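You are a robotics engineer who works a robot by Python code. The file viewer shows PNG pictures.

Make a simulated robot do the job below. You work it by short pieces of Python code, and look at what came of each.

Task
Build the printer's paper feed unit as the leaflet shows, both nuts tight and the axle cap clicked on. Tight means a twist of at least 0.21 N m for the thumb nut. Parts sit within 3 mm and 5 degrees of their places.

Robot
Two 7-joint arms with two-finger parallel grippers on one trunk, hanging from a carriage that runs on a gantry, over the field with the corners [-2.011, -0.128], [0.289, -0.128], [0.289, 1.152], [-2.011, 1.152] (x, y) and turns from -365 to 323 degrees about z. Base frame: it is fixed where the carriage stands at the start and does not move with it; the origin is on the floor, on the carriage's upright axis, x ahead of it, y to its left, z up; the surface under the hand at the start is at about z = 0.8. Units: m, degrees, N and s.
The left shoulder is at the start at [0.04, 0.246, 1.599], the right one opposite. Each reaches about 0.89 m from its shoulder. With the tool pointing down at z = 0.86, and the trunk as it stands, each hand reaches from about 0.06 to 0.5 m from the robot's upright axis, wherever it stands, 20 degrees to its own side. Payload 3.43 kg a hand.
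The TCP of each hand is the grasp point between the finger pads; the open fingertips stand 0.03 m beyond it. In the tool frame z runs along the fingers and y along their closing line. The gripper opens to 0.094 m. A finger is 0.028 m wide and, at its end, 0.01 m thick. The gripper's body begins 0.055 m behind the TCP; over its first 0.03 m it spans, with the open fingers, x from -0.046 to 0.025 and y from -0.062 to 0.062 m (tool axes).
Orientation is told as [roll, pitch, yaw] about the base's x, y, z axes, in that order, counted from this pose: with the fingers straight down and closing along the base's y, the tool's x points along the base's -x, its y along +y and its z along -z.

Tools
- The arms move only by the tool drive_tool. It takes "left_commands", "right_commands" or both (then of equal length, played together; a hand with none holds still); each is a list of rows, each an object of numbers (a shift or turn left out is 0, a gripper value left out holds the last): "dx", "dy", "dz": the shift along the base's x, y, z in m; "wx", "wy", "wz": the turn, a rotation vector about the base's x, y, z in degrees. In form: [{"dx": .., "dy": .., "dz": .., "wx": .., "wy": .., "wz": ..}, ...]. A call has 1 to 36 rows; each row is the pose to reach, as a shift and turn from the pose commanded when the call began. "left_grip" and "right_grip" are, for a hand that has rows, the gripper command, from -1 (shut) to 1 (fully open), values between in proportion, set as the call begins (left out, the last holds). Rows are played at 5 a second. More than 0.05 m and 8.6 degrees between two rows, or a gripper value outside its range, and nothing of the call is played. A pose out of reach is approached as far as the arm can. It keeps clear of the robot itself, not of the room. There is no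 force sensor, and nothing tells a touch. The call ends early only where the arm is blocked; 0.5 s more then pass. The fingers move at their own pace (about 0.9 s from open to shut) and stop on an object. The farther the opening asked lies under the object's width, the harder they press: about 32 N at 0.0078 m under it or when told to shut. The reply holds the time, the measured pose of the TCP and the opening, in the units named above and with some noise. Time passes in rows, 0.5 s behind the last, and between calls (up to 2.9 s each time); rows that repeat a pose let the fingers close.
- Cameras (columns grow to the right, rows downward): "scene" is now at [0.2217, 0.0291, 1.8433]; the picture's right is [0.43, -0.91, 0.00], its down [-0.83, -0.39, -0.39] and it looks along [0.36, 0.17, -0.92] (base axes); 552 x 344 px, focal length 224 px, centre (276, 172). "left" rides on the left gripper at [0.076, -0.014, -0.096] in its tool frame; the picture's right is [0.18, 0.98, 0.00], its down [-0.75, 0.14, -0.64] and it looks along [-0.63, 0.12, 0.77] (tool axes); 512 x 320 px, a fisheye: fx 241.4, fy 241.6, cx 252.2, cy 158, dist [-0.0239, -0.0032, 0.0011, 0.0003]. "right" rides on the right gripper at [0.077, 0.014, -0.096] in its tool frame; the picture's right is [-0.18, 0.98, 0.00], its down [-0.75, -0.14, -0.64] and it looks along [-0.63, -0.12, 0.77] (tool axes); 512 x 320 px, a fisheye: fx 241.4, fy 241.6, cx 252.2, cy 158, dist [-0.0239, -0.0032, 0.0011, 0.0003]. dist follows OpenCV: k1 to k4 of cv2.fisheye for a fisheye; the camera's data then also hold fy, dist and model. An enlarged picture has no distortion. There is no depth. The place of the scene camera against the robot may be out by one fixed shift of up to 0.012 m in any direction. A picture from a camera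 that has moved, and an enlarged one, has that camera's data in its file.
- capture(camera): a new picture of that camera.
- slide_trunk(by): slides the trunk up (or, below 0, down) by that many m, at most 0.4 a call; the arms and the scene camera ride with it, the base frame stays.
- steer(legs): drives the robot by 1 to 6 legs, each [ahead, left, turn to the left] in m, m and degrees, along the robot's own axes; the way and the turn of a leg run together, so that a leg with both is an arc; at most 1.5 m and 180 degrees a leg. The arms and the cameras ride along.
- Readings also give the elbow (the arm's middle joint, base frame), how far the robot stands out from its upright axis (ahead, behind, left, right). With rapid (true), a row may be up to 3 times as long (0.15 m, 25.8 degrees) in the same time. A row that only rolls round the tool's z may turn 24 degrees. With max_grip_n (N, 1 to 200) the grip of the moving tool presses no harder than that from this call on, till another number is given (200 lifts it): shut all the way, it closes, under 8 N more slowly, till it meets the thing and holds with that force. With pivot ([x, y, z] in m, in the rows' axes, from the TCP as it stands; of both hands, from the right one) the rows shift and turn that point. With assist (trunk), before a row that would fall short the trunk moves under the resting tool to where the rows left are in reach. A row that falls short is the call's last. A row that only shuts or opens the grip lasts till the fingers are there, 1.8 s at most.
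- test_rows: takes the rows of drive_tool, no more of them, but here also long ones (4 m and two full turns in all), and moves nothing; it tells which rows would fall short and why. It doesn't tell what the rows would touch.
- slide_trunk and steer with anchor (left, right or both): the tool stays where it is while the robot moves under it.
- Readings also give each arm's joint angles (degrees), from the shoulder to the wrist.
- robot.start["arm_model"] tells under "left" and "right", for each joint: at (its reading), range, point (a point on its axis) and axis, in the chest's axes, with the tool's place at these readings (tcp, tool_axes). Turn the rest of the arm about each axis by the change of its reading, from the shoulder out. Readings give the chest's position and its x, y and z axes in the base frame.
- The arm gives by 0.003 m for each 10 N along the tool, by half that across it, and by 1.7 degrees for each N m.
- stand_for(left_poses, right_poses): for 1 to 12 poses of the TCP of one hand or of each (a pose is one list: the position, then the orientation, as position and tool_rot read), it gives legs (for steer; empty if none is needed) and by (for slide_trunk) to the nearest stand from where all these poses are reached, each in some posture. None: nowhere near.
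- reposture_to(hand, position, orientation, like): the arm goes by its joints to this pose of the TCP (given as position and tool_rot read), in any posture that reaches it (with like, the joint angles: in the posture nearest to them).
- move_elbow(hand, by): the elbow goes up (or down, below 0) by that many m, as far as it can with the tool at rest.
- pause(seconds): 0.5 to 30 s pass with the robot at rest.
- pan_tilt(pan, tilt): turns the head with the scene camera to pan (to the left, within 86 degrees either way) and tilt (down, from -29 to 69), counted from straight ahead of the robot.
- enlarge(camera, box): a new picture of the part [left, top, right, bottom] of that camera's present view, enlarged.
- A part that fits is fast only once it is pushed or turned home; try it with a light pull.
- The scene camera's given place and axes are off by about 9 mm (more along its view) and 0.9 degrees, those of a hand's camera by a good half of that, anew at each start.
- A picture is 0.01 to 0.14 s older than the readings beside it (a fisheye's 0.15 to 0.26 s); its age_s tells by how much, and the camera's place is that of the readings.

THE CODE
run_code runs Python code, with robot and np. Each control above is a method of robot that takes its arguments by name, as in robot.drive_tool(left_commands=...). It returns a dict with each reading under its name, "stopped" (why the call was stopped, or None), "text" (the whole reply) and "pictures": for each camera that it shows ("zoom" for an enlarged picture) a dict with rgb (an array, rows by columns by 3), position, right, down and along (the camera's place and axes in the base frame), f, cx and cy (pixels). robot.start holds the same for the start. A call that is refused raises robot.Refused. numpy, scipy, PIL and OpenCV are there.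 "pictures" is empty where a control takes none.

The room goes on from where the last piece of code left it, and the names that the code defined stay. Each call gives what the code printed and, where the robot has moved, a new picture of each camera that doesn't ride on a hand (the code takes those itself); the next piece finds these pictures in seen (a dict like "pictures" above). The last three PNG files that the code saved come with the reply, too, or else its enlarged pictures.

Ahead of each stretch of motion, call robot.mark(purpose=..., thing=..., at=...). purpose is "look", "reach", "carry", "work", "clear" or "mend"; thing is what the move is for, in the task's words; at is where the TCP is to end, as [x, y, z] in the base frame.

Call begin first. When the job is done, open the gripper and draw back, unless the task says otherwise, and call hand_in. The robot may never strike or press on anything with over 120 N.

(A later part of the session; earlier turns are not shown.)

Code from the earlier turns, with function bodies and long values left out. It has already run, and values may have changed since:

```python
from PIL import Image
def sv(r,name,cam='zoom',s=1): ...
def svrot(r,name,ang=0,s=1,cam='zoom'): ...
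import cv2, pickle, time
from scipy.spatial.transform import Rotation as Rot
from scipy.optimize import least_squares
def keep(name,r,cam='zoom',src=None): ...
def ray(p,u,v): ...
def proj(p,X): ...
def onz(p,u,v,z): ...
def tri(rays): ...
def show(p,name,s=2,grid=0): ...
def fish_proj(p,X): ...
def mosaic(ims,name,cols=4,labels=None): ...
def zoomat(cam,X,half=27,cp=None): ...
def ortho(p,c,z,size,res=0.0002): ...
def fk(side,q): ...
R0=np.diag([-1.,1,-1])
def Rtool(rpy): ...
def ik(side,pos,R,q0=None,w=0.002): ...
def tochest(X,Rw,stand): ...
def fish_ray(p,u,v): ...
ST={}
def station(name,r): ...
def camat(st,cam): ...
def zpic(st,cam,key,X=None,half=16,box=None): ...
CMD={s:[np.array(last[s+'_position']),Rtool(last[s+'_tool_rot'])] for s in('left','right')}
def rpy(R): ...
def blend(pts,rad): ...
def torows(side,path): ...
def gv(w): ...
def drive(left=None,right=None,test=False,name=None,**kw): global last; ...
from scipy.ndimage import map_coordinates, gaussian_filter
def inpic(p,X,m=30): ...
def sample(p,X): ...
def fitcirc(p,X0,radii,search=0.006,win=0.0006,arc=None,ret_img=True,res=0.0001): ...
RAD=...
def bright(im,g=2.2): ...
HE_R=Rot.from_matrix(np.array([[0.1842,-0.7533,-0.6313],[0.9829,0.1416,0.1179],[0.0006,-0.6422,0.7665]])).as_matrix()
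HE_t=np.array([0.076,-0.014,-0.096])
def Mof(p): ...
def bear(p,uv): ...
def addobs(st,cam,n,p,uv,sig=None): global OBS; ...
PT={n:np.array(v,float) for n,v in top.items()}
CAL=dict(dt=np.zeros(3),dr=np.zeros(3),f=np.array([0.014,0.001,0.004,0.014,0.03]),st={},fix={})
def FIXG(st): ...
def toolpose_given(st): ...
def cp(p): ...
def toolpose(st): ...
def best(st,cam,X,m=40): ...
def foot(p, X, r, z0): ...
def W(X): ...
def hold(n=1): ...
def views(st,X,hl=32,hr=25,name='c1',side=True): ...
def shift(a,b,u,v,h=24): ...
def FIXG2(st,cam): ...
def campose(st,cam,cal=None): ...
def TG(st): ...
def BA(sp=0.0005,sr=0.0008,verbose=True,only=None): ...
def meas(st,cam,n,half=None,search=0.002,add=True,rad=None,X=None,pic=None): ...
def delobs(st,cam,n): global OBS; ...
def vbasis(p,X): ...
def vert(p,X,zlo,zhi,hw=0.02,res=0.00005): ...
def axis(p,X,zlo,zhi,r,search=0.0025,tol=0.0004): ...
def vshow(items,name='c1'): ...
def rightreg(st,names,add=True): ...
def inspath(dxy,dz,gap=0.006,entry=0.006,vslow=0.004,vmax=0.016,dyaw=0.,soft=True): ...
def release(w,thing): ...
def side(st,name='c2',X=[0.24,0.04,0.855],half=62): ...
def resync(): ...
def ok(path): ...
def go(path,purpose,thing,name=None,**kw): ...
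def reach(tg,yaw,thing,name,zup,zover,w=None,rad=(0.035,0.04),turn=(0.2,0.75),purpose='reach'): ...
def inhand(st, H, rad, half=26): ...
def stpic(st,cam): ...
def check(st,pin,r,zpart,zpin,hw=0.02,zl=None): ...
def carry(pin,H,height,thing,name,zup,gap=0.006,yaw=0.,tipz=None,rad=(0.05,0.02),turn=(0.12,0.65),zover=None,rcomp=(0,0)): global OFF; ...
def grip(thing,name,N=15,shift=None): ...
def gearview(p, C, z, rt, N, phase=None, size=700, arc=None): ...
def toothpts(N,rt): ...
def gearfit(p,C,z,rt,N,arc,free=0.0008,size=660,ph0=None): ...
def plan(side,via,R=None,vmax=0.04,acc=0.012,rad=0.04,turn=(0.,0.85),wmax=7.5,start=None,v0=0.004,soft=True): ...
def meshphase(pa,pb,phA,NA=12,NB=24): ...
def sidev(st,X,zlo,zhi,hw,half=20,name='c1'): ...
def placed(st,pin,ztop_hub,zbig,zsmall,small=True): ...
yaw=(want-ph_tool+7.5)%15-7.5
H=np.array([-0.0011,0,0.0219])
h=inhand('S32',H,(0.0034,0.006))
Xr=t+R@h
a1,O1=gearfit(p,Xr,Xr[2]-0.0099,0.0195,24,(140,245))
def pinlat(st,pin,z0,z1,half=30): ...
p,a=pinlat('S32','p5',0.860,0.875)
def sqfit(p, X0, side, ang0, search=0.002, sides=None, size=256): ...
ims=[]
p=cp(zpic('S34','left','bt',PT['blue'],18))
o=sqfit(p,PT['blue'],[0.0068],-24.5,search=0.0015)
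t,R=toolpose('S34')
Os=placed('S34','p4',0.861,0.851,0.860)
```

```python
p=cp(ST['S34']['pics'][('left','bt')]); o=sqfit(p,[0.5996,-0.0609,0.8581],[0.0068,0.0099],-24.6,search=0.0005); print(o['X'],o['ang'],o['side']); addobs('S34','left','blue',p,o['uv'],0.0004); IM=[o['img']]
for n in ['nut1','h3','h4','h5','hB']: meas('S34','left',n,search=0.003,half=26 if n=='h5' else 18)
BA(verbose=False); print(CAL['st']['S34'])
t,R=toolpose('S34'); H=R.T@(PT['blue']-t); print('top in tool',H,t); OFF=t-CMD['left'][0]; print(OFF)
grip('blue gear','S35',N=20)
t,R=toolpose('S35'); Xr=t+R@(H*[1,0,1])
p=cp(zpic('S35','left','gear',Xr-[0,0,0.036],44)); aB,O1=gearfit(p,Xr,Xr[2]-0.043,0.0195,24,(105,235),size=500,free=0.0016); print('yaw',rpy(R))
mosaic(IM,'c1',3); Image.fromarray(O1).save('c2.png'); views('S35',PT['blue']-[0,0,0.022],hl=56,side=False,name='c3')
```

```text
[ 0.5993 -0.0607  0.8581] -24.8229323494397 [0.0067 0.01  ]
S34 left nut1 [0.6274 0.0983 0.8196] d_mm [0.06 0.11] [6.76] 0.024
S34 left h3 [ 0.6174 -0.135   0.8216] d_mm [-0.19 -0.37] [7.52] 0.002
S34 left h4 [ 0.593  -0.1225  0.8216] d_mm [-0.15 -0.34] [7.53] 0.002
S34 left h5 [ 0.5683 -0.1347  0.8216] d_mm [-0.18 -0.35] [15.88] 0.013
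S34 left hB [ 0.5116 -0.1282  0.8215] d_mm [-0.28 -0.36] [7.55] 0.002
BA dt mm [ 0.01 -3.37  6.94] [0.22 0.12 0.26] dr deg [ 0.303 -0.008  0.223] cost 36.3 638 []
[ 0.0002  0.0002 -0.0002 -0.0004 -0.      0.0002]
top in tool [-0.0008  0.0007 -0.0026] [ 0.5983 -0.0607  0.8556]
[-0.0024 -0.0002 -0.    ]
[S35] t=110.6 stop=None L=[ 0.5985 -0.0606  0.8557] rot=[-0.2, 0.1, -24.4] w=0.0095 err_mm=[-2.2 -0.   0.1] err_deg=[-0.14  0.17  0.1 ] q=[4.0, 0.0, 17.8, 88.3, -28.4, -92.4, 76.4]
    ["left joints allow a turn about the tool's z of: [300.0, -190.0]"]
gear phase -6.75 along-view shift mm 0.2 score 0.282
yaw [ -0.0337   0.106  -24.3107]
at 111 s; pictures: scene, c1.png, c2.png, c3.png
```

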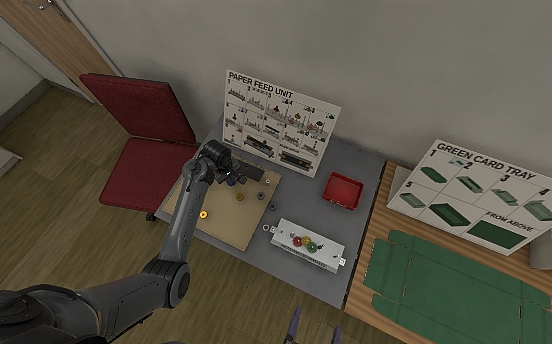

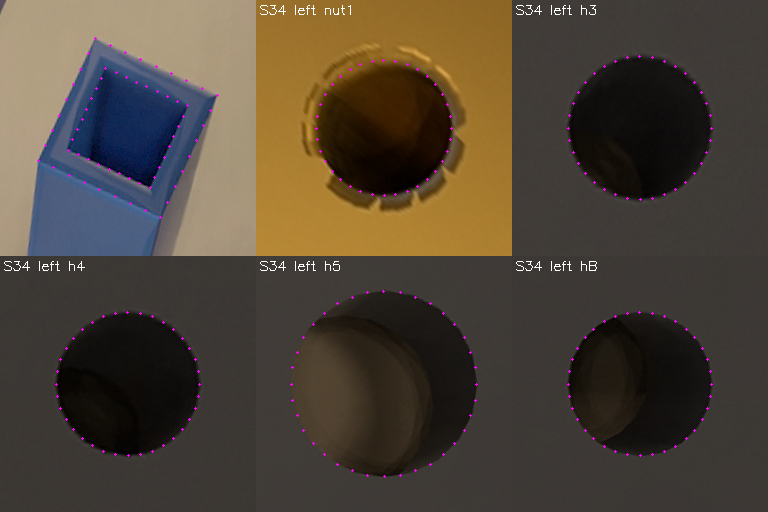

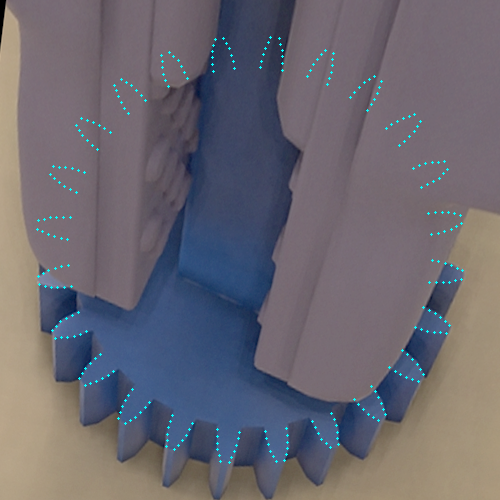

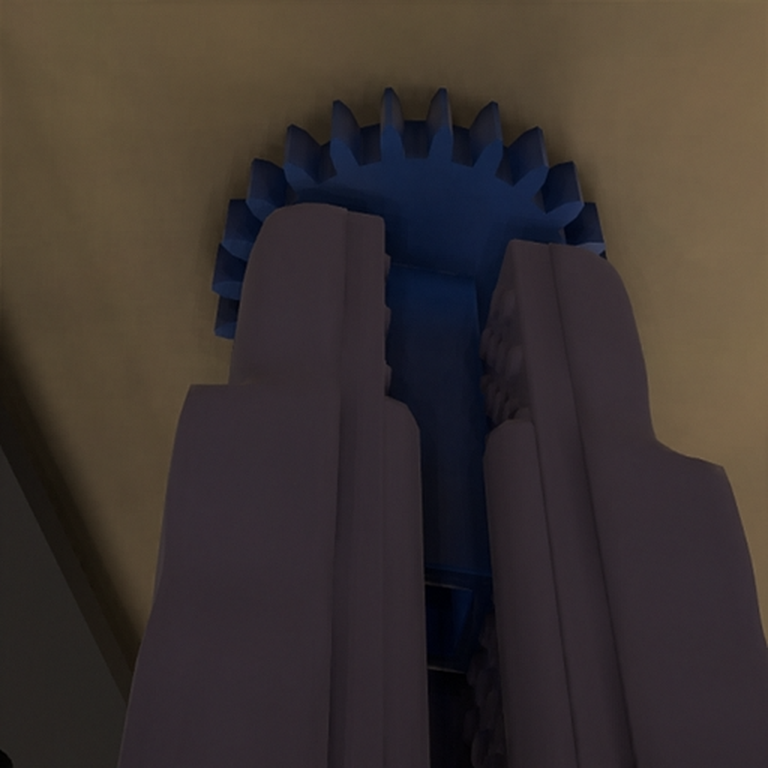

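```python
want=meshphase('p4','p5',7.25); yaw=(want-2.55+7.5)%15-7.5; print(want,yaw)
H=np.array([-0.001,0,-0.0026]); OFFP=np.array([-0.0018,0.0003,0.0008])
carry('p5',H,0.051,'blue gear','S36',0.974,gap=0.0055,yaw=yaw,rcomp=(0.3,-0.1),rad=(0.08,0.012))
t,R=toolpose('S36'); Xr=t+R@H
p=cp(zpic('S36','left','gear',Xr-[0,0,0.036],44)); a1,O1=gearfit(p,Xr,Xr[2]-0.043,0.0195,24,(125,255),free=0.0016); Image.fromarray(O1).save('c2.png')
d=check('S36','p5',0.0193,(0.918,0.924),(0.894,0.906),zl=(0.872,0.882),hw=0.024)
p,a=pinlat('S36','p5',0.858,0.872)
```

```text
14.019103809313052 -3.530896190686949
[S36] t=114.7 stop=None L=[0.1997 0.0311 0.9662] rot=[-0.1, 0.1, -3.5] w=0.0095 err_mm=[-1.7 -0.8  1.8] err_deg=[-0.39  0.21  0.03] q=[5.7, -9.1, -41.8, 98.1, -9.1, -108.5, 137.8]
    ["left joints allow a turn about the tool's z of: [0.0, -70.0]"]
gear phase -1.0 along-view shift mm 0.0 score 0.28
side: pin [-0.      0.0062] part [0.0001 0.0382]  left: pin [0.0006 0.006 ] part(pred) 0.00099
move by mm [0.04 0.45] | by readings [-0.16  0.97] tool [0.1997 0.0312 0.9659]
left view of p5 [0.0006 0.0059] [ 0.1714 -0.9852  0.    ]
at 115 s; pictures: scene, c2.png, c1.png
```

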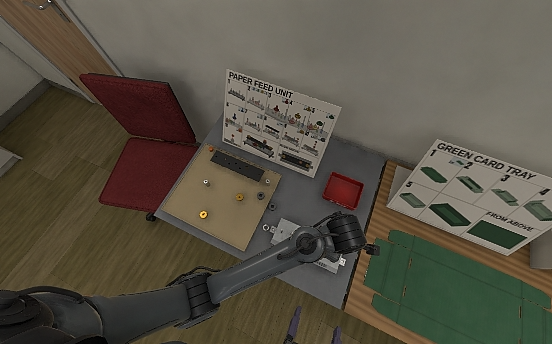

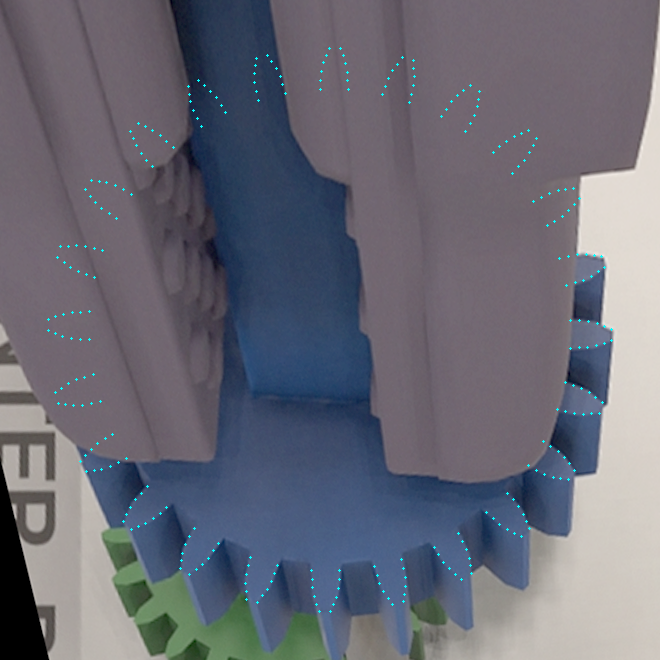

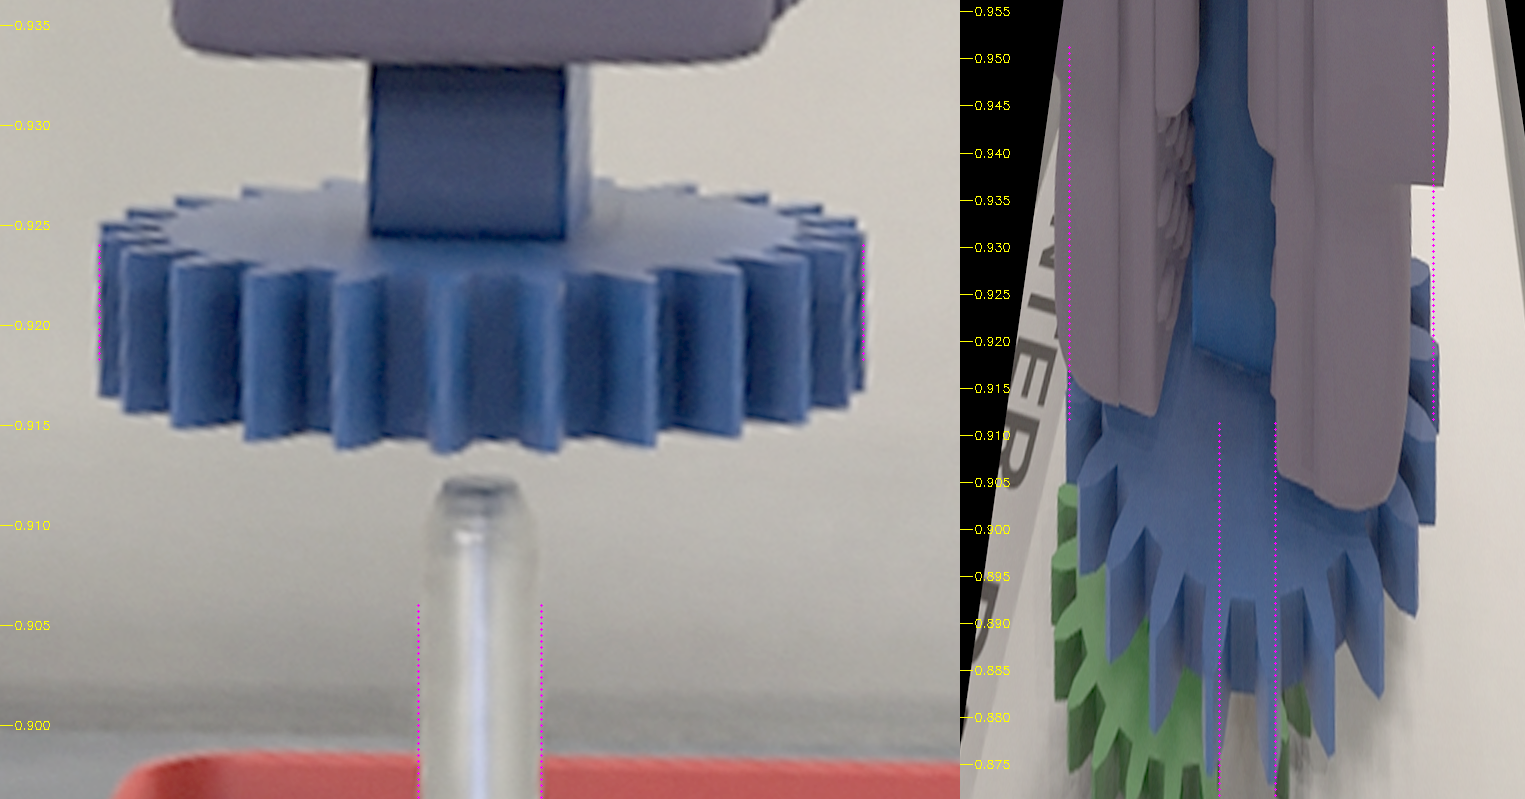

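```python
go(inspath([0.0,0.00055],0.0647,gap=0.0055,vmax=0.008),'carry','blue gear','S37')
sidev('S37',PT['p5']+[0.012,0,0],0.82,0.885,0.046,half=25)
```

```text
[S37] t=117.4 stop=None L=[0.1998 0.0321 0.9011] rot=[-0.1, 0.1, -3.5] w=0.0095 err_mm=[-1.6 -0.3  1.4] err_deg=[-0.39  0.21  0.03] q=[5.4, -6.8, -43.1, 90.0, -7.9, -98.5, 138.0]
    ["left joints allow a turn about the tool's z of: [40.0, -90.0]"]
at 117 s; pictures: scene, c1.png
```

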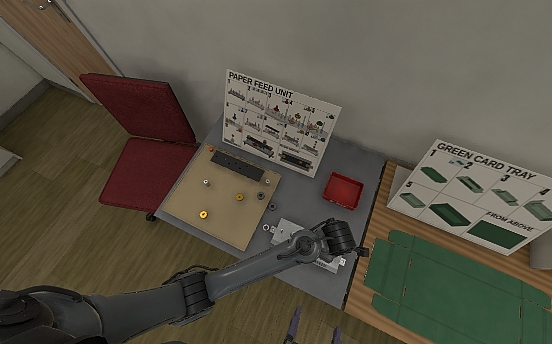

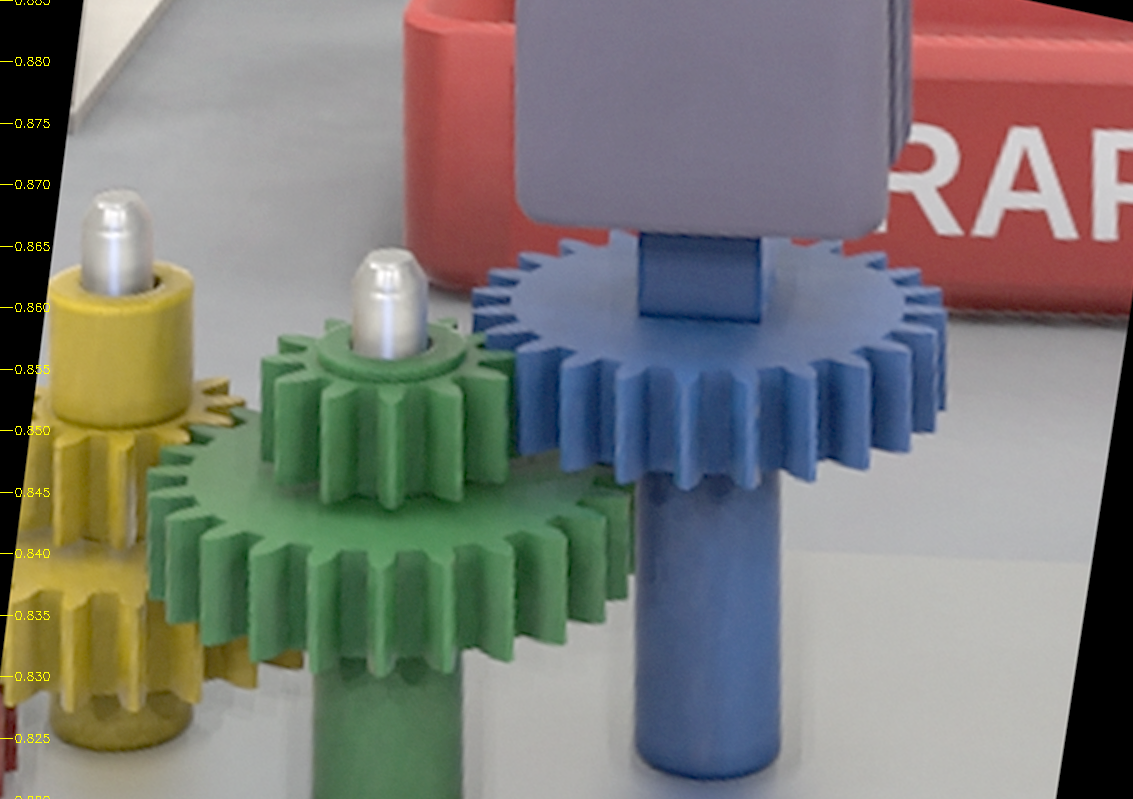

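```python
release(0.036,'blue gear')
OFF=np.array([-0.0015,0.0,0.0005])
reach([PT['post2'][0],PT['post2'][1],0.857],0,'metal sleeve','S38',0.965,0.915,rad=(0.025,0.035))
views('S38',PT['post2']-[0,0,0.015],hl=40,side=False)
IM=[]; o=meas('S38','left','post2',search=0.003,half=22); t,R=toolpose('S38'); print('in tool',R.T@(o['X']-t),t)
Image.fromarray(camat('S38','left')['rgb']).resize((1024,640),Image.LANCZOS).save('c2.png'); side('S38','c3')
```

```text
[None] t=118.4 stop=None L=[0.2004 0.0335 0.901 ] rot=[-0.1, 0.1, -3.5] w=0.0362 err_mm=[-1.   1.1  1.3] err_deg=[-0.39  0.21  0.03] q=[5.4, -6.8, -43.2, 90.0, -7.9, -98.5, 138.1]
    ["left joints allow a turn about the tool's z of: [40.0, -90.0]"]
[S38] t=121.9 stop=None L=[ 0.4645 -0.1112  0.8578] rot=[-0.2, 0.2, 0.2] w=0.0362 err_mm=[0.  0.1 1.3] err_deg=[-0.2  0.2  0.2] q=[10.7, -1.2, -4.5, 80.4, -10.7, -90.9, 105.7]
    ["left joints allow a turn about the tool's z of: [360.0, -140.0]"]
S38 left post2 [ 0.4632 -0.1113  0.8436] d_mm [0.22 0.01] [ 7.18 15.92] 0.046
in tool [0.     0.0003 0.013 ] [ 0.4633 -0.1116  0.8566]
at 122 s; pictures: scene, c1.png, c2.png, c3.png
```

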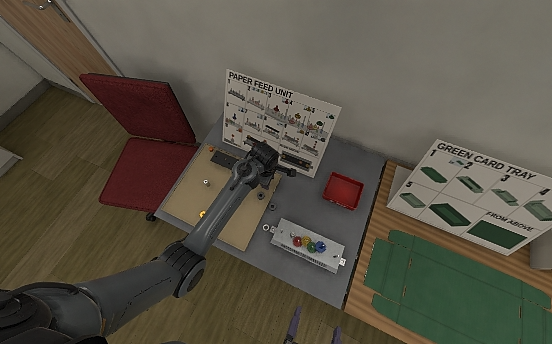

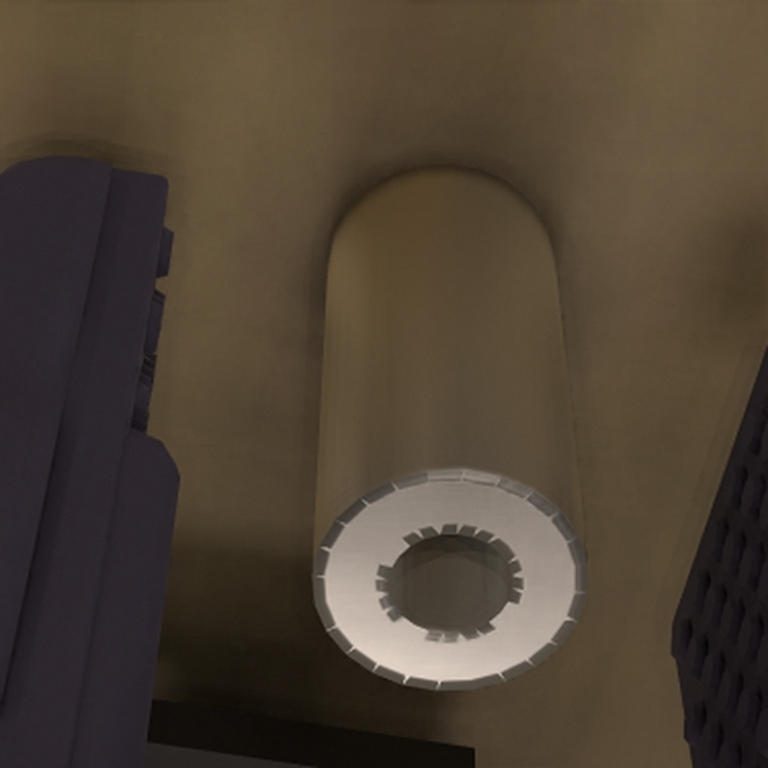

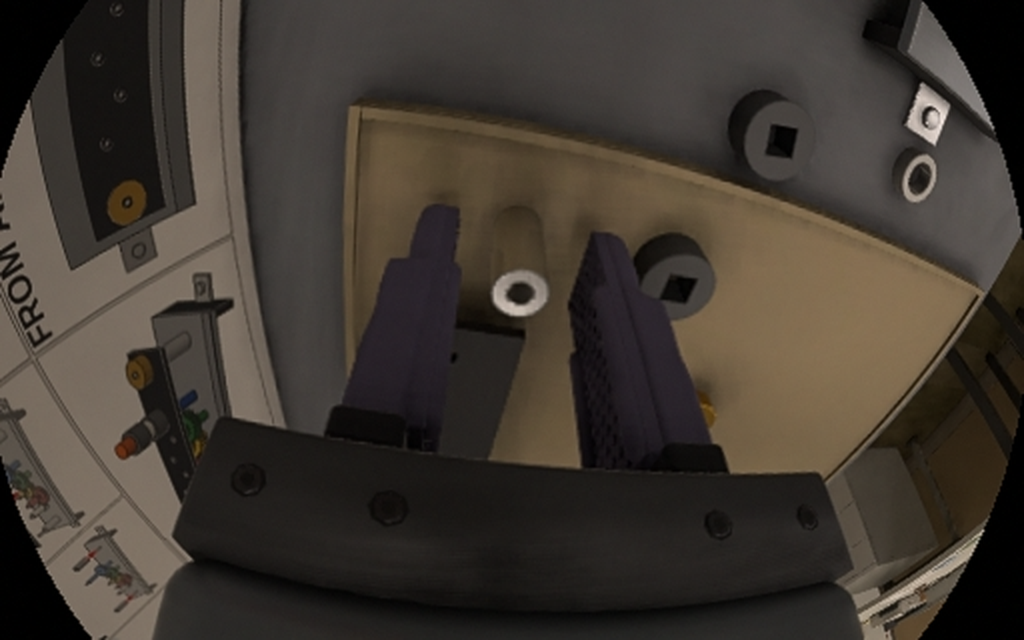

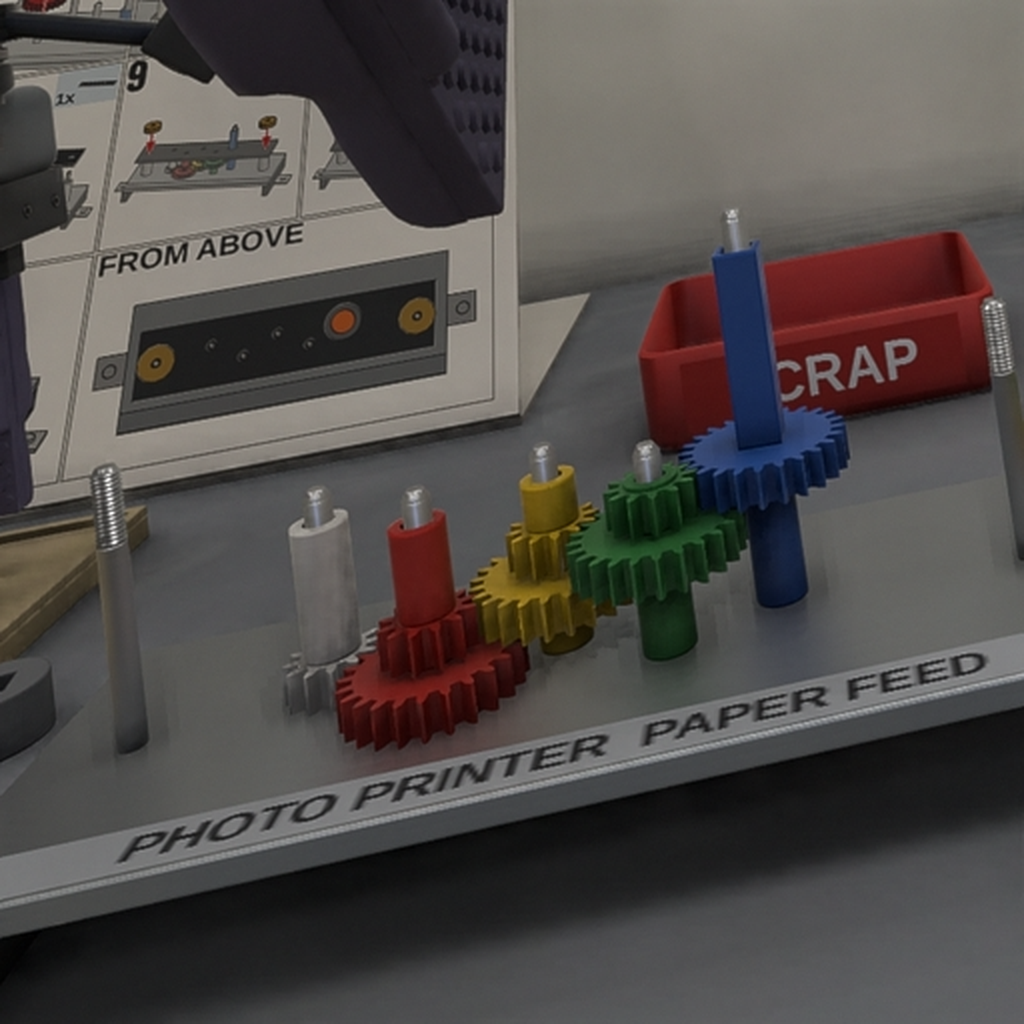

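```python
meas('S38','left','ring',14,search=0.003)
for n in ['rol1','rol2']: zpic('S38','left',n,PT[n],28)
grip('metal sleeve','S39',N=15); t,R=toolpose('S39'); H=np.array([-0.0003,0,0.0133]); h=inhand('S39',H,RAD['post2'],half=30); H=np.array([h[0],0,h[2]])
OFF=OFFP=np.array([-0.0016,0.0002,0.001])
tg=PT['pB']+[0,0,0.006]-R0@(H+[0,0,0.0368]); c=CMD['left'][0]
path=plan('left',[[c[0],c[1],0.91],W([tg[0]+0.005,-0.045,0.952]),W([tg[0],tg[1],0.952]),W(tg)],Rtool([0.3,-0.1,0]),rad=[0.04,0.06,0.012],vmax=0.036)
go(path,'carry','metal sleeve','S40')
h=inhand('S40',H,RAD['post2'],half=30)
d=check('S40','pB',0.008,(0.891,0.900),(0.850,0.863),zl=(0.835,0.858),hw=0.02)
```

```text
S38 left ring [0.3986 0.0432 0.8069] d_mm [ 0.2  -0.24] [15.1  21.88] 0.005
[S39] t=123.9 stop=None L=[ 0.4646 -0.1112  0.8577] rot=[-0.2, 0.2, 0.2] w=0.015 err_mm=[0.1 0.1 1.2] err_deg=[-0.2  0.2  0.2] q=[10.7, -1.2, -4.5, 80.4, -10.7, -90.9, 105.7]
    ["left joints allow a turn about the tool's z of: [360.0, -140.0]"]
in hand [-0.23  0.09 13.3 ] [ 7.2  15.95] 0.051
TEST: left hand would fall short: row 10, 11, 12, 13, 14, 15, 16, 17, 18, 19, 20 (row 10: the arm would meet the robot's body; short by 0.012 m and 0.0 degrees; the last pose is in reach with the trunk moved by -0.05 m; with assist the robot looks for a place from which the rows are in reach)
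Traceback (most recent call last):
  File "code74", line 8, in <module>
    go(path,'carry','metal sleeve','S40')
    ~~^^^^^^^^^^^^^^^^^^^^^^^^^^^^^^^^^^^
  File "code40", line 7, in go
    if not ok(path): raise RuntimeError('path not in reach')
                     ^^^^^^^^^^^^^^^^^^^^^^^^^^^^^^^^^^^^^^^
RuntimeError: path not in reach
at 124 s; pictures: scene, 494_zoom.png, 495_zoom.png, 498_zoom.png
```

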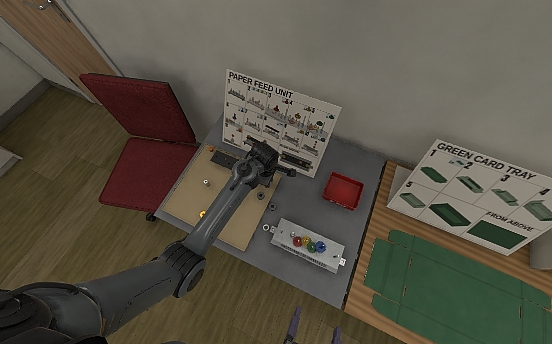

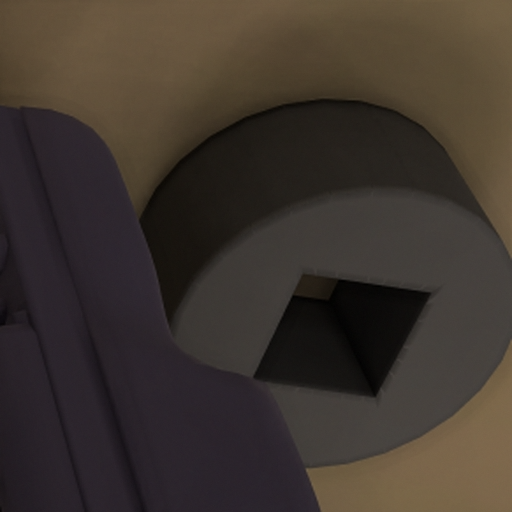

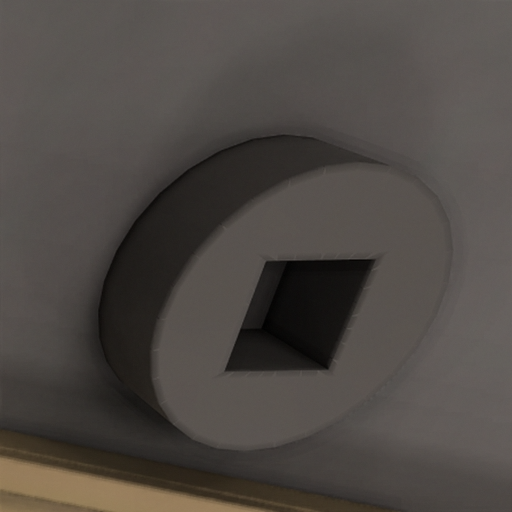

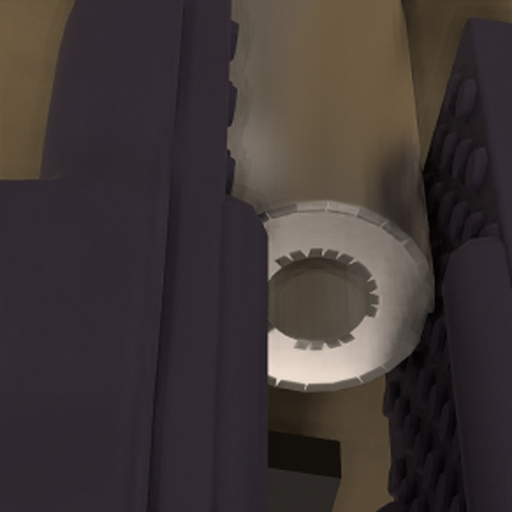

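```python
for nm,via,rad in (('front',[[c[0],c[1],0.925],W([0.33,0.06,0.955]),W([0.2,0.085,0.955]),W([tg[0],tg[1]+0.01,0.952]),W(tg)],[0.04,0.06,0.04,0.012]),('over',[[c[0],c[1],0.92],W([0.23,0.03,0.975]),W([tg[0],tg[1],0.975]),W(tg)],[0.04,0.05,0.02])):
    for yw in (0,-30):
        print(nm,yw,ok(plan('left',via,Rtool([0.3,-0.1,yw]),rad=rad,vmax=0.036)))
T=dict(pBh=[0.144,0.038,0.95],pBn=[0.144,0.038,0.90],pAn=[0.338,0.038,0.90],p5h=[0.2,0.032,0.96],plateh=[0.24,0.038,0.95],plate=[0.61,-0.129,0.845],cap=[0.751,-0.151,0.84],nut1=[0.627,0.098,0.84],nut1h=[0.627,0.098,0.92],ring=[0.398,0.043,0.832],post1=[0.678,-0.012,0.857])
for stand in ([0.2725,0.381,-90.2,1.40],[0.2725,0.381,-110,1.48],[0.22,0.36,-100,1.47]):
    print(stand)
    for n,X in T.items():
        p,R=tochest(X,Rtool([0,0,0]),stand); q,e=ik('left',p,R); print(' ',n,q.round(0),round(e,4),'elbow',(fk('left',q)[2][3]).round(3))
```

```text
TEST: left hand would fall short: row 16, 17, 18, 19, 20, 21 (row 16: the arm would meet the robot's body; short by 0.014 m and 0.0 degrees; the last pose is in reach with the trunk moved by -0.05 m; with assist the robot looks for a place from which the rows are in reach)
front 0 False
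TEST: left hand would fall short: row 16, 17, 18, 19, 20, 21 (row 16: the arm would meet the robot's body; short by 0.014 m and 1.0 degrees; the last pose is in reach with the trunk moved by -0.05 m; with assist the robot looks for a place from which the rows are in reach)
front -30 False
TEST: left hand would fall short: row 14, 15, 16, 17, 18, 19, 20 (row 14: the arm would meet the robot's body; short by 0.009 m and 0.0 degrees; the last pose is in reach with the trunk moved by -0.05 m; with assist the robot looks for a place from which the rows are in reach)
over 0 False
TEST: left hand would fall short: row 14, 15, 16, 17, 18, 19, 20 (row 14: the arm would meet the robot's body; short by 0.009 m and 1.0 degrees; the last pose is in reach with the trunk moved by -0.05 m; with assist the robot looks for a place from which the rows are in reach)
over -30 False
[0.2725, 0.381, -90.2, 1.4]
  pBh [  16.  -11.  -61.   86.   35. -105.  117.] 0.0001 elbow [ 0.144  0.157 -0.312]
  pBn [ 12. -12. -58.  79.  34. -97. 115.] 0.0001 elbow [ 0.124  0.148 -0.315]
  pAn [  -1.    8.  -43.  105.   33. -101.  100.] 0.0 elbow [ 0.06   0.275 -0.338]
  p5h [  14.   -3.  -58.   96.   32. -109.  116.] 0.0001 elbow [ 0.137  0.201 -0.323]
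  plateh [  10.    2.  -55.  101.   31. -108.  114.] 0.0001 elbow [ 0.118  0.232 -0.331]
  plate [ 15.   4.  13.  72. -15. -87.  92.] 0.0 elbow [ 0.157  0.277 -0.318]
  cap [ 33.   8.  27.  45.  37. -76.  28.] 0.0 elbow [ 0.247  0.304 -0.264]
  nut1 [-18.  -6.  13. 108.  42. -88.  34.] 0.0 elbow [-0.035  0.221 -0.331]
  nut1h [ -22.    6.    7.  121.   40. -103.   47.] 0.0 elbow [-0.057  0.284 -0.324]
  ring [ -9.   4. -28.  99.  33. -89.  85.] 0.0 elbow [ 0.012  0.256 -0.339]
  post1 [ -0.   2.  16.  92.  34. -93.  40.] 0.0 elbow [ 0.07   0.266 -0.338]
[0.2725, 0.381, -110, 1.48]
  pBh [  6.  -2. -48.  88.  42. -95. 115.] 0.0 elbow [ 0.097  0.213 -0.334]
  pBn [  3.  -6. -41.  80.  37. -85. 115.] 0.0 elbow [ 0.079  0.189 -0.333]
  pAn [-18.   3. -20. 104.  37. -85.  93.] 0.0 elbow [-0.037  0.255 -0.331]
  p5h [  2.   5. -45.  98.  41. -98. 114.] 0.0 elbow [ 0.073  0.256 -0.339]
  plateh [ -4.   8. -41. 103.  41. -96. 110.] 0.0 elbow [ 0.042  0.275 -0.339]
  plate [  2.   9.  34.  70. -27. -75. 101.] 0.0 elbow [ 0.075  0.317 -0.331]
  cap [ 10.  23.  44.  46. -25. -68.  86.] 0.0 elbow [ 0.114  0.399 -0.295]
  nut1 [-31.  -0.  38.  97. -47. -64. 119.] 0.0 elbow [-0.116  0.264 -0.302]
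  nut1h [-14. -22.  46. 113.  56. -85.   5.] 0.0002 elbow [-0.019  0.142 -0.319]
  ring [-23.   1.  -3.  96.   1. -73. 112.] 0.0 elbow [-0.062  0.25  -0.325]
  post1 [-11.   2.  52.  85. -44. -76. 102.] 0.0 elbow [-0.004  0.282 -0.335]
[0.22, 0.36, -100, 1.47]
  pBh [  5.   1. -54.  94.  40. -97. 114.] 0.0 elbow [ 0.087  0.229 -0.337]
  pBn [  1.  -3. -48.  85.  38. -88. 110.] 0.0 elbow [ 0.066  0.205 -0.337]
  pAn [-18.   5. -23. 106.  37. -87.  86.] 0.0 elbow [-0.037  0.267 -0.331]
  p5h [  1.   8. -49. 103.  38. -99. 112.] 0.0 elbow [ 0.066  0.269 -0.338]
  plateh [ -4.  11. -45. 107.  38. -97. 107.] 0.0 elbow [ 0.037  0.288 -0.338]
  plate [  7.  12.  27.  66. -29. -76.  99.] 0.0 elbow [ 0.108  0.328 -0.323]
  cap [ 21.  24.  36.  37. -14. -67.  71.] 0.0 elbow [ 0.171  0.399 -0.274]
  nut1 [-24.   1.  41.  94. -51. -69. 110.] 0.0 elbow [-0.077  0.272 -0.319]
  nut1h [-16. -13.  38. 111.  52. -90.   8.] 0.0001 elbow [-0.029  0.189 -0.328]
  ring [-22.   2.  -4.  97.  -4. -75. 108.] 0.0 elbow [-0.059  0.259 -0.325]
  post1 [ -5.   5.  47.  81. -43. -79.  95.] 0.0 elbow [ 0.029  0.301 -0.336]
at 124 s; pictures: scene
```

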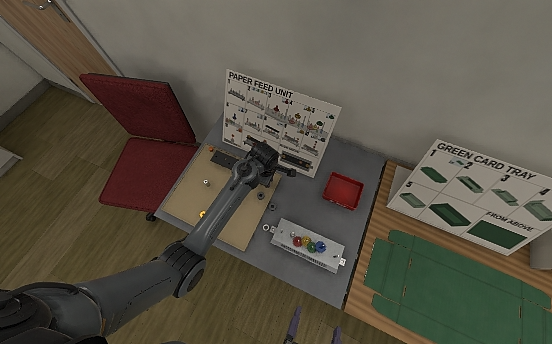

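```python
robot.mark(purpose='carry',thing='metal sleeve',at=[0.283,-0.146,0.937])
r=robot.slide_trunk(by=0.08,anchor='right'); print(r['text'])
if not r['stopped'] and r['left_position'][2]>0.92:
    r=robot.steer(legs=[[0,0,-20]],anchor='right'); print(r['text'])
last=r; station('S40',r)
Image.fromarray(np.hstack([camat('S40','left')['rgb'],camat('S40','right')['rgb']])).resize((1536,480),Image.LANCZOS).save('c1.png')
```

```text
time: 125.8
left_position: [0.4633, -0.1106, 0.9361]
left_tool_rot: [-0.2, 0.2, 0.2]
left_gripper_width: 0.0149
left_joint angles: [10.8, -1.2, -3.7, 80.3, -14.9, -91.0, 109.2]
left_elbow: [0.5098, 0.2478, 1.151]
right_position: [0.1603, 0.2401, 0.9801]
right_tool_rot: [-0.4, -54.8, -89.9]
right_gripper_width: 0.0939
right_joint angles: [-41.3, 25.5, -62.6, 114.4, 65.2, -4.8, 3.3]
right_elbow: [-0.096, 0.5406, 1.2301]
trunk travel left (down, up): [-0.632, 0.149]
robot x, y, heading: [0.2727, 0.3821, -90.2]
stands out: [0.54, 0.238, 0.305, 0.442]
chest position: [0.2727, 0.382, 1.4783]
chest axes: [[-0.0032, -1.0, 0.0], [1.0, -0.0032, 0.0], [0.0, 0.0, 1.0]]
head pan, tilt: [25.2, 66.8]
time: 129.1
left_position: [0.2818, -0.1472, 0.9371]
left_tool_rot: [-0.2, 0.2, -19.9]
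left_gripper_width: 0.0149
left_joint angles: [10.8, -1.2, -3.7, 80.3, -14.9, -91.1, 109.2]
left_elbow: [0.4446, 0.17, 1.1495]
right_position: [0.1611, 0.2399, 0.9794]
right_tool_rot: [0.1, -55.1, -90.4]
right_gripper_width: 0.0939
right_joint angles: [-33.0, 30.3, -65.1, 116.4, 50.4, -12.0, -1.7]
right_elbow: [-0.0574, 0.6248, 1.2103]
trunk travel left (down, up): [-0.63, 0.151]
robot x, y, heading: [0.2744, 0.3816, -110.1]
stands out: [0.541, 0.191, 0.305, 0.468]
chest position: [0.2726, 0.382, 1.4783]
chest axes: [[-0.347, -0.9379, 0.0], [0.9379, -0.347, -0.0001], [0.0002, 0.0, 1.0]]
head pan, tilt: [25.2, 66.8]
at 129 s; pictures: scene, c1.png
```

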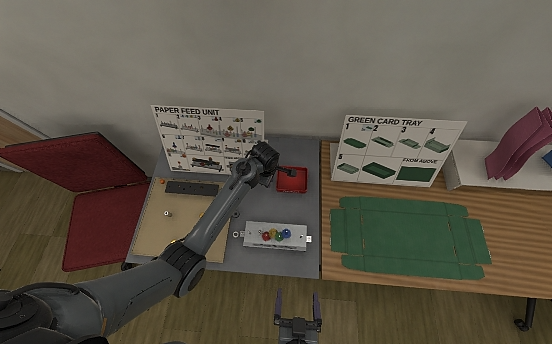

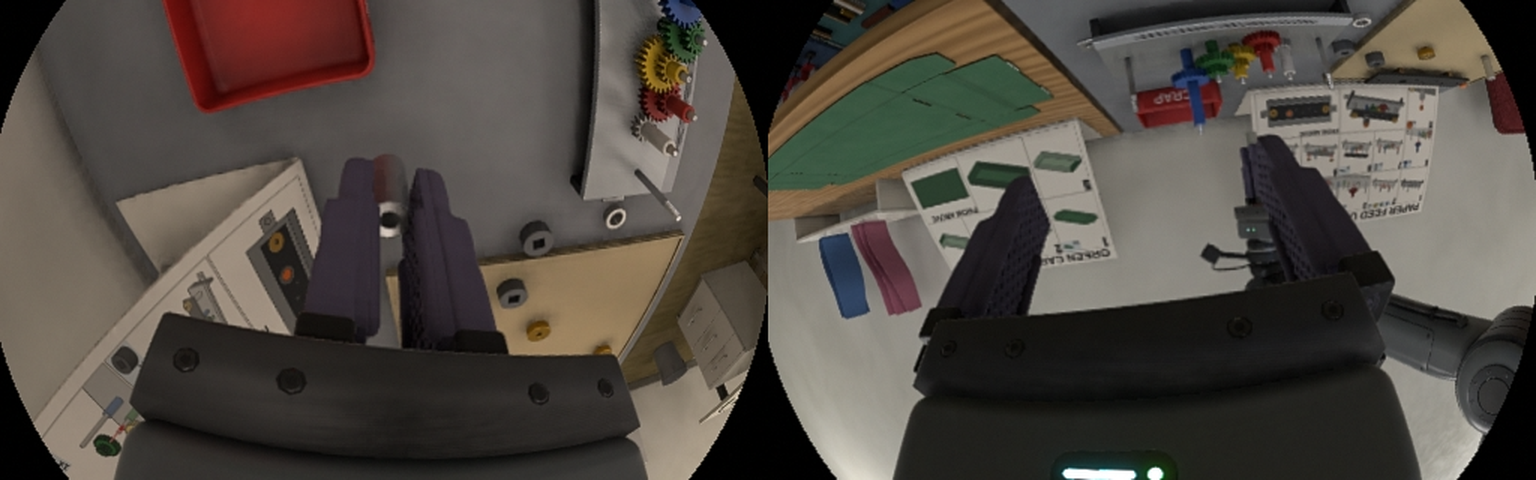

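```python
t,R=TG('S40'); CMD['left']=[t-np.array([-0.0010,0.0003,0.0008]),Rtool([0,0,-20.1])]
OFF=np.array([-0.0012,0.0003,0.0008])
def stnum(st): return int(st[1:])
def FIXG2(st,cam):
    if st in('S0','S1','S2'): return st
    if stnum(st)>=40: return 'S41'
    if cam=='scene': return 'S3'
    return 'S3' if st=='S3' else 'S6'
def campose(st,cam,cal=None):
    cal=cal or CAL
    if cam=='left':
        t,R=TG(st); d=cal['st'].get(st,np.zeros(6)); R=Rot.from_rotvec(d[3:]).as_matrix()@R; t=t+d[:3]
        return t+R@(HE_t+cal['dt']),R@Rot.from_rotvec(cal['dr']).as_matrix()@HE_R
    g=FIXG2(st,cam); d=cal['fix'].get((cam,g),np.zeros(6)); p=stpic('S3' if g=='S6' else g,cam)
    return p['position']+d[:3],Rot.from_rotvec(d[3:]).as_matrix()@Mof(p)
tg=PT['pB']+[0,0,0.006]-R0@(H+[0,0,0.0368])
path=plan('left',[W([tg[0]+0.005,-0.04,0.95]),W([tg[0],tg[1],0.95]),W(tg)],Rtool([0.3,-0.1,0]),rad=[0.06,0.012],vmax=0.03)
go(path,'carry','metal sleeve','S41')
CAL['fix'][('right','S41')]=CAL['fix'][('right','S6')].copy()
Rz=Rot.from_euler('z',-20.1,degrees=True).as_matrix(); d=CAL['fix'][('scene','S3')]; CAL['fix'][('scene','S41')]=np.r_[Rz@d[:3],Rz@d[3:]]
camat('S41','right');camat('S41','scene')
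ims=[]
for n in ['p1','p2','p3','p4','p5','pA','pB']:
    p=cp(zpic('S41','right','tip'+n,PT[n],10)); uv=proj(p,PT[n]); M=np.array([[4,0,160-4*uv[0]+1.5],[0,4,160-4*uv[1]+1.5]]); im=cv2.warpAffine(bright(p['rgb']),M,(320,320),flags=cv2.INTER_CUBIC); cv2.drawMarker(im,(160,160),(255,0,255),cv2.MARKER_CROSS,10,1); ims.append(im)
mosaic(ims,'c2',4)
h=inhand('S41',H,RAD['post2'],half=30)
d=check('S41','pB',0.008,(0.891,0.900),(0.850,0.863),zl=(0.835,0.858),hw=0.02)
```

```text
[S41] t=132.2 stop=None L=[0.1439 0.0387 0.9375] rot=[0.0, 0.3, 0.2] w=0.0149 err_mm=[-1.   0.7 -0.2] err_deg=[-0.3  0.4  0.2] q=[2.2, -1.4, -39.1, 90.5, 8.4, -93.0, 141.2]
    ["left joints allow a turn about the tool's z of: [360.0, -90.0]"]
in hand [ 0.1  -0.08 13.3 ] [ 7.78 15.32] 0.047
side: pin [0.0006 0.0058] part [-0.0001  0.0161]  left: pin [0.0003 0.006 ] part(pred) -0.0005
move by mm [-0.8 -1. ] | by readings [ 0.08 -0.49] tool [0.1437 0.0388 0.9381]
at 132 s; pictures: scene, c2.png, c1.png
```

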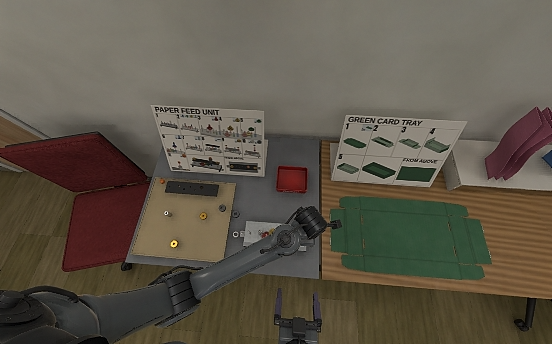

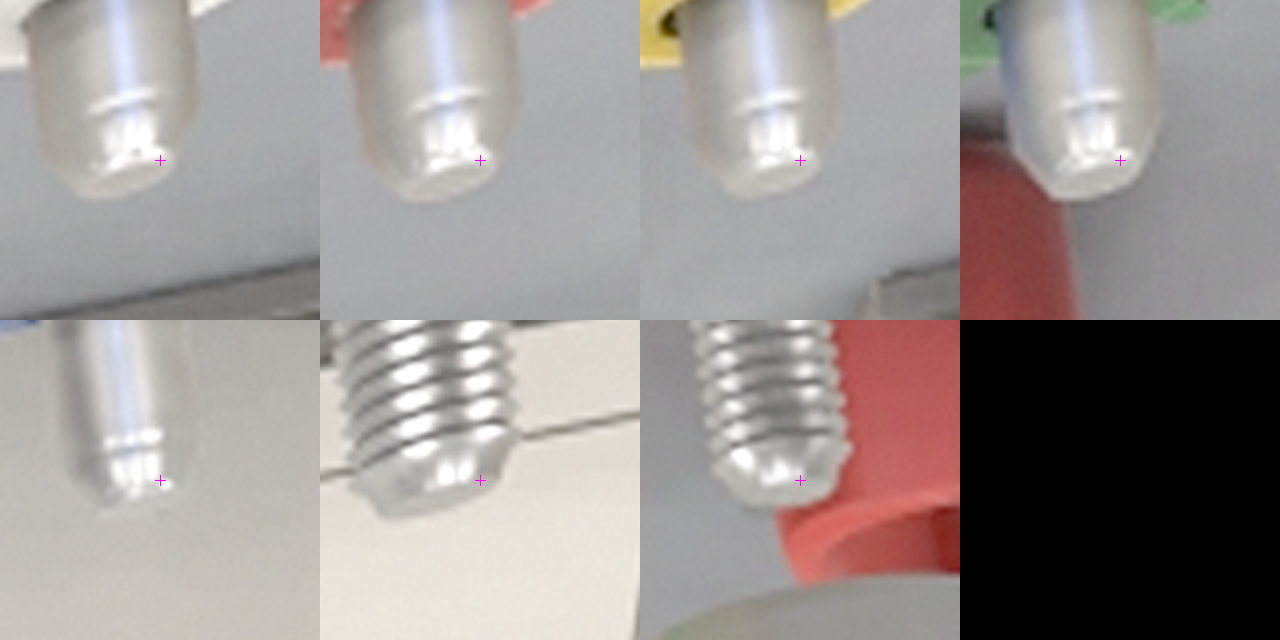

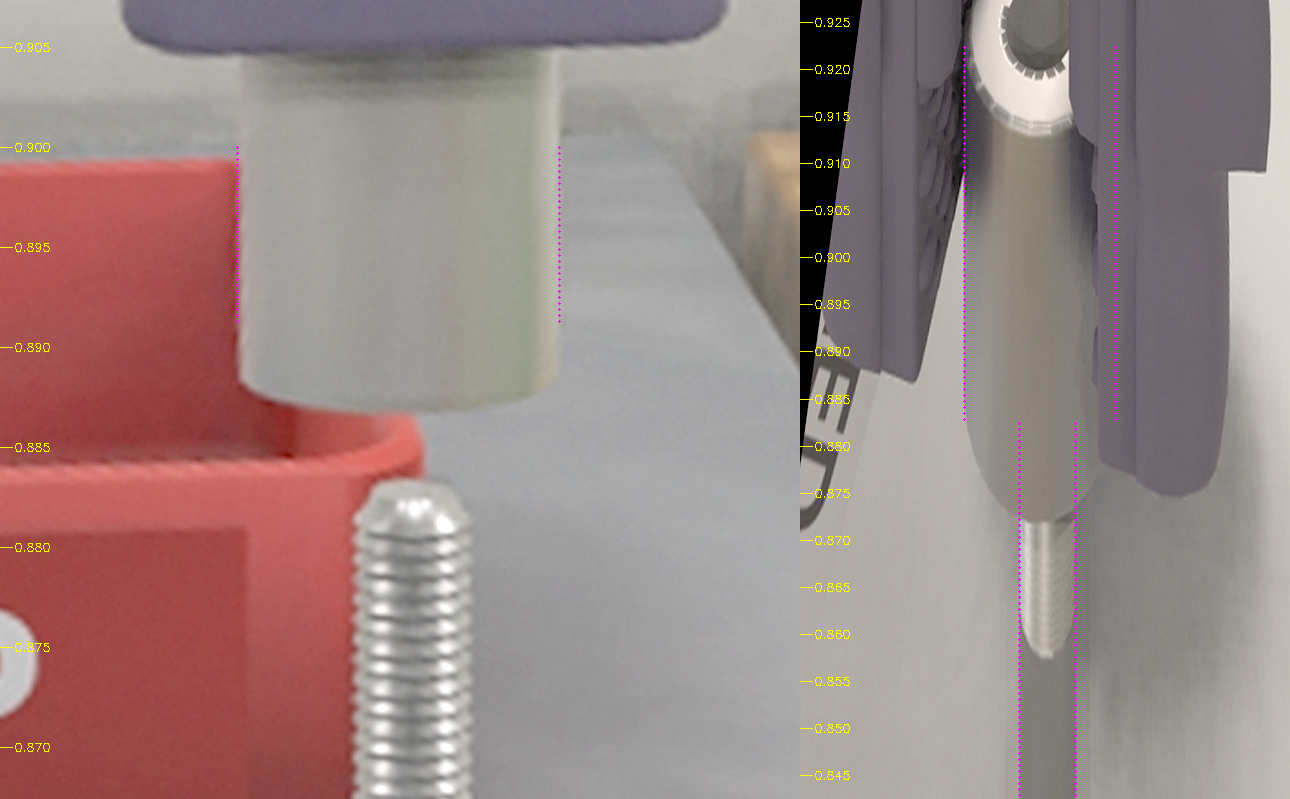

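```python
for n,uv in dict(p1=(128,178),p2=(128,180),p3=(132,177),p4=(135,180),p5=(137,177),pA=(115,180),pB=(143,172)).items():
    p=cp(ST['S41']['pics'][('right','tip'+n)]); addobs('S41','right',n,p,proj(p,PT[n])+(np.array(uv)-160)/4,0.0006)
IM=[]
for n in ['post1','nut2','nut1','ring','hA','h2','hB']: meas('S41','scene',n,search=0.005)
mosaic(IM,'c2',4); BA(verbose=False); print(CAL['fix'][('right','S41')],CAL['fix'][('scene','S41')])
go(inspath([-0.0008,-0.0009],0.0629,gap=0.0057,vmax=0.012),'carry','metal sleeve','S42')
views('S42',[PT['pB'][0],PT['pB'][1],0.845],hl=44,hr=24)
```

```text
S41 scene post1 [ 0.6754 -0.0118  0.8436] d_mm [-2.08  0.14] [ 7.47 14.9 ] 0.095
S41 scene nut2 [ 0.5358 -0.0169  0.8197] d_mm [-1.88  0.11] [7.09] 0.063
S41 scene nut1 [0.6254 0.0985 0.8197] d_mm [-2.01  0.34] [7.66] 0.117
S41 scene ring [0.3967 0.0433 0.8069] d_mm [-1.63 -0.22] [15.08 21.83] 0.029
S41 scene hA [ 0.7046 -0.1292  0.8217] d_mm [-2.12 -0.03] [7.43] 0.055
S41 scene h2 [ 0.6402 -0.1224  0.8217] d_mm [-1.94 -0.03] [7.47] 0.037
S41 scene hB [ 0.5102 -0.1278  0.8215] d_mm [-1.67  0.06] [7.44] 0.033
BA dt mm [ 0.02 -3.38  6.93] [0.22 0.12 0.26] dr deg [ 0.302 -0.009  0.221] cost 39.5 704 []
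[-0.0007  0.0045  0.0009  0.0034 -0.0033 -0.0026] [-0.0002 -0.0052 -0.0059 -0.0052 -0.0076 -0.008 ]
[S42] t=134.5 stop=None L=[0.1434 0.0372 0.8749] rot=[0.1, 0.2, 0.2] w=0.0149 err_mm=[-0.7  0.1  0.1] err_deg=[-0.2  0.3  0.2] q=[2.8, -3.7, -37.4, 78.3, 8.6, -82.7, 139.5]
    ["left joints allow a turn about the tool's z of: [360.0, -60.0]"]
at 135 s; pictures: scene, c2.png, c1.png
```

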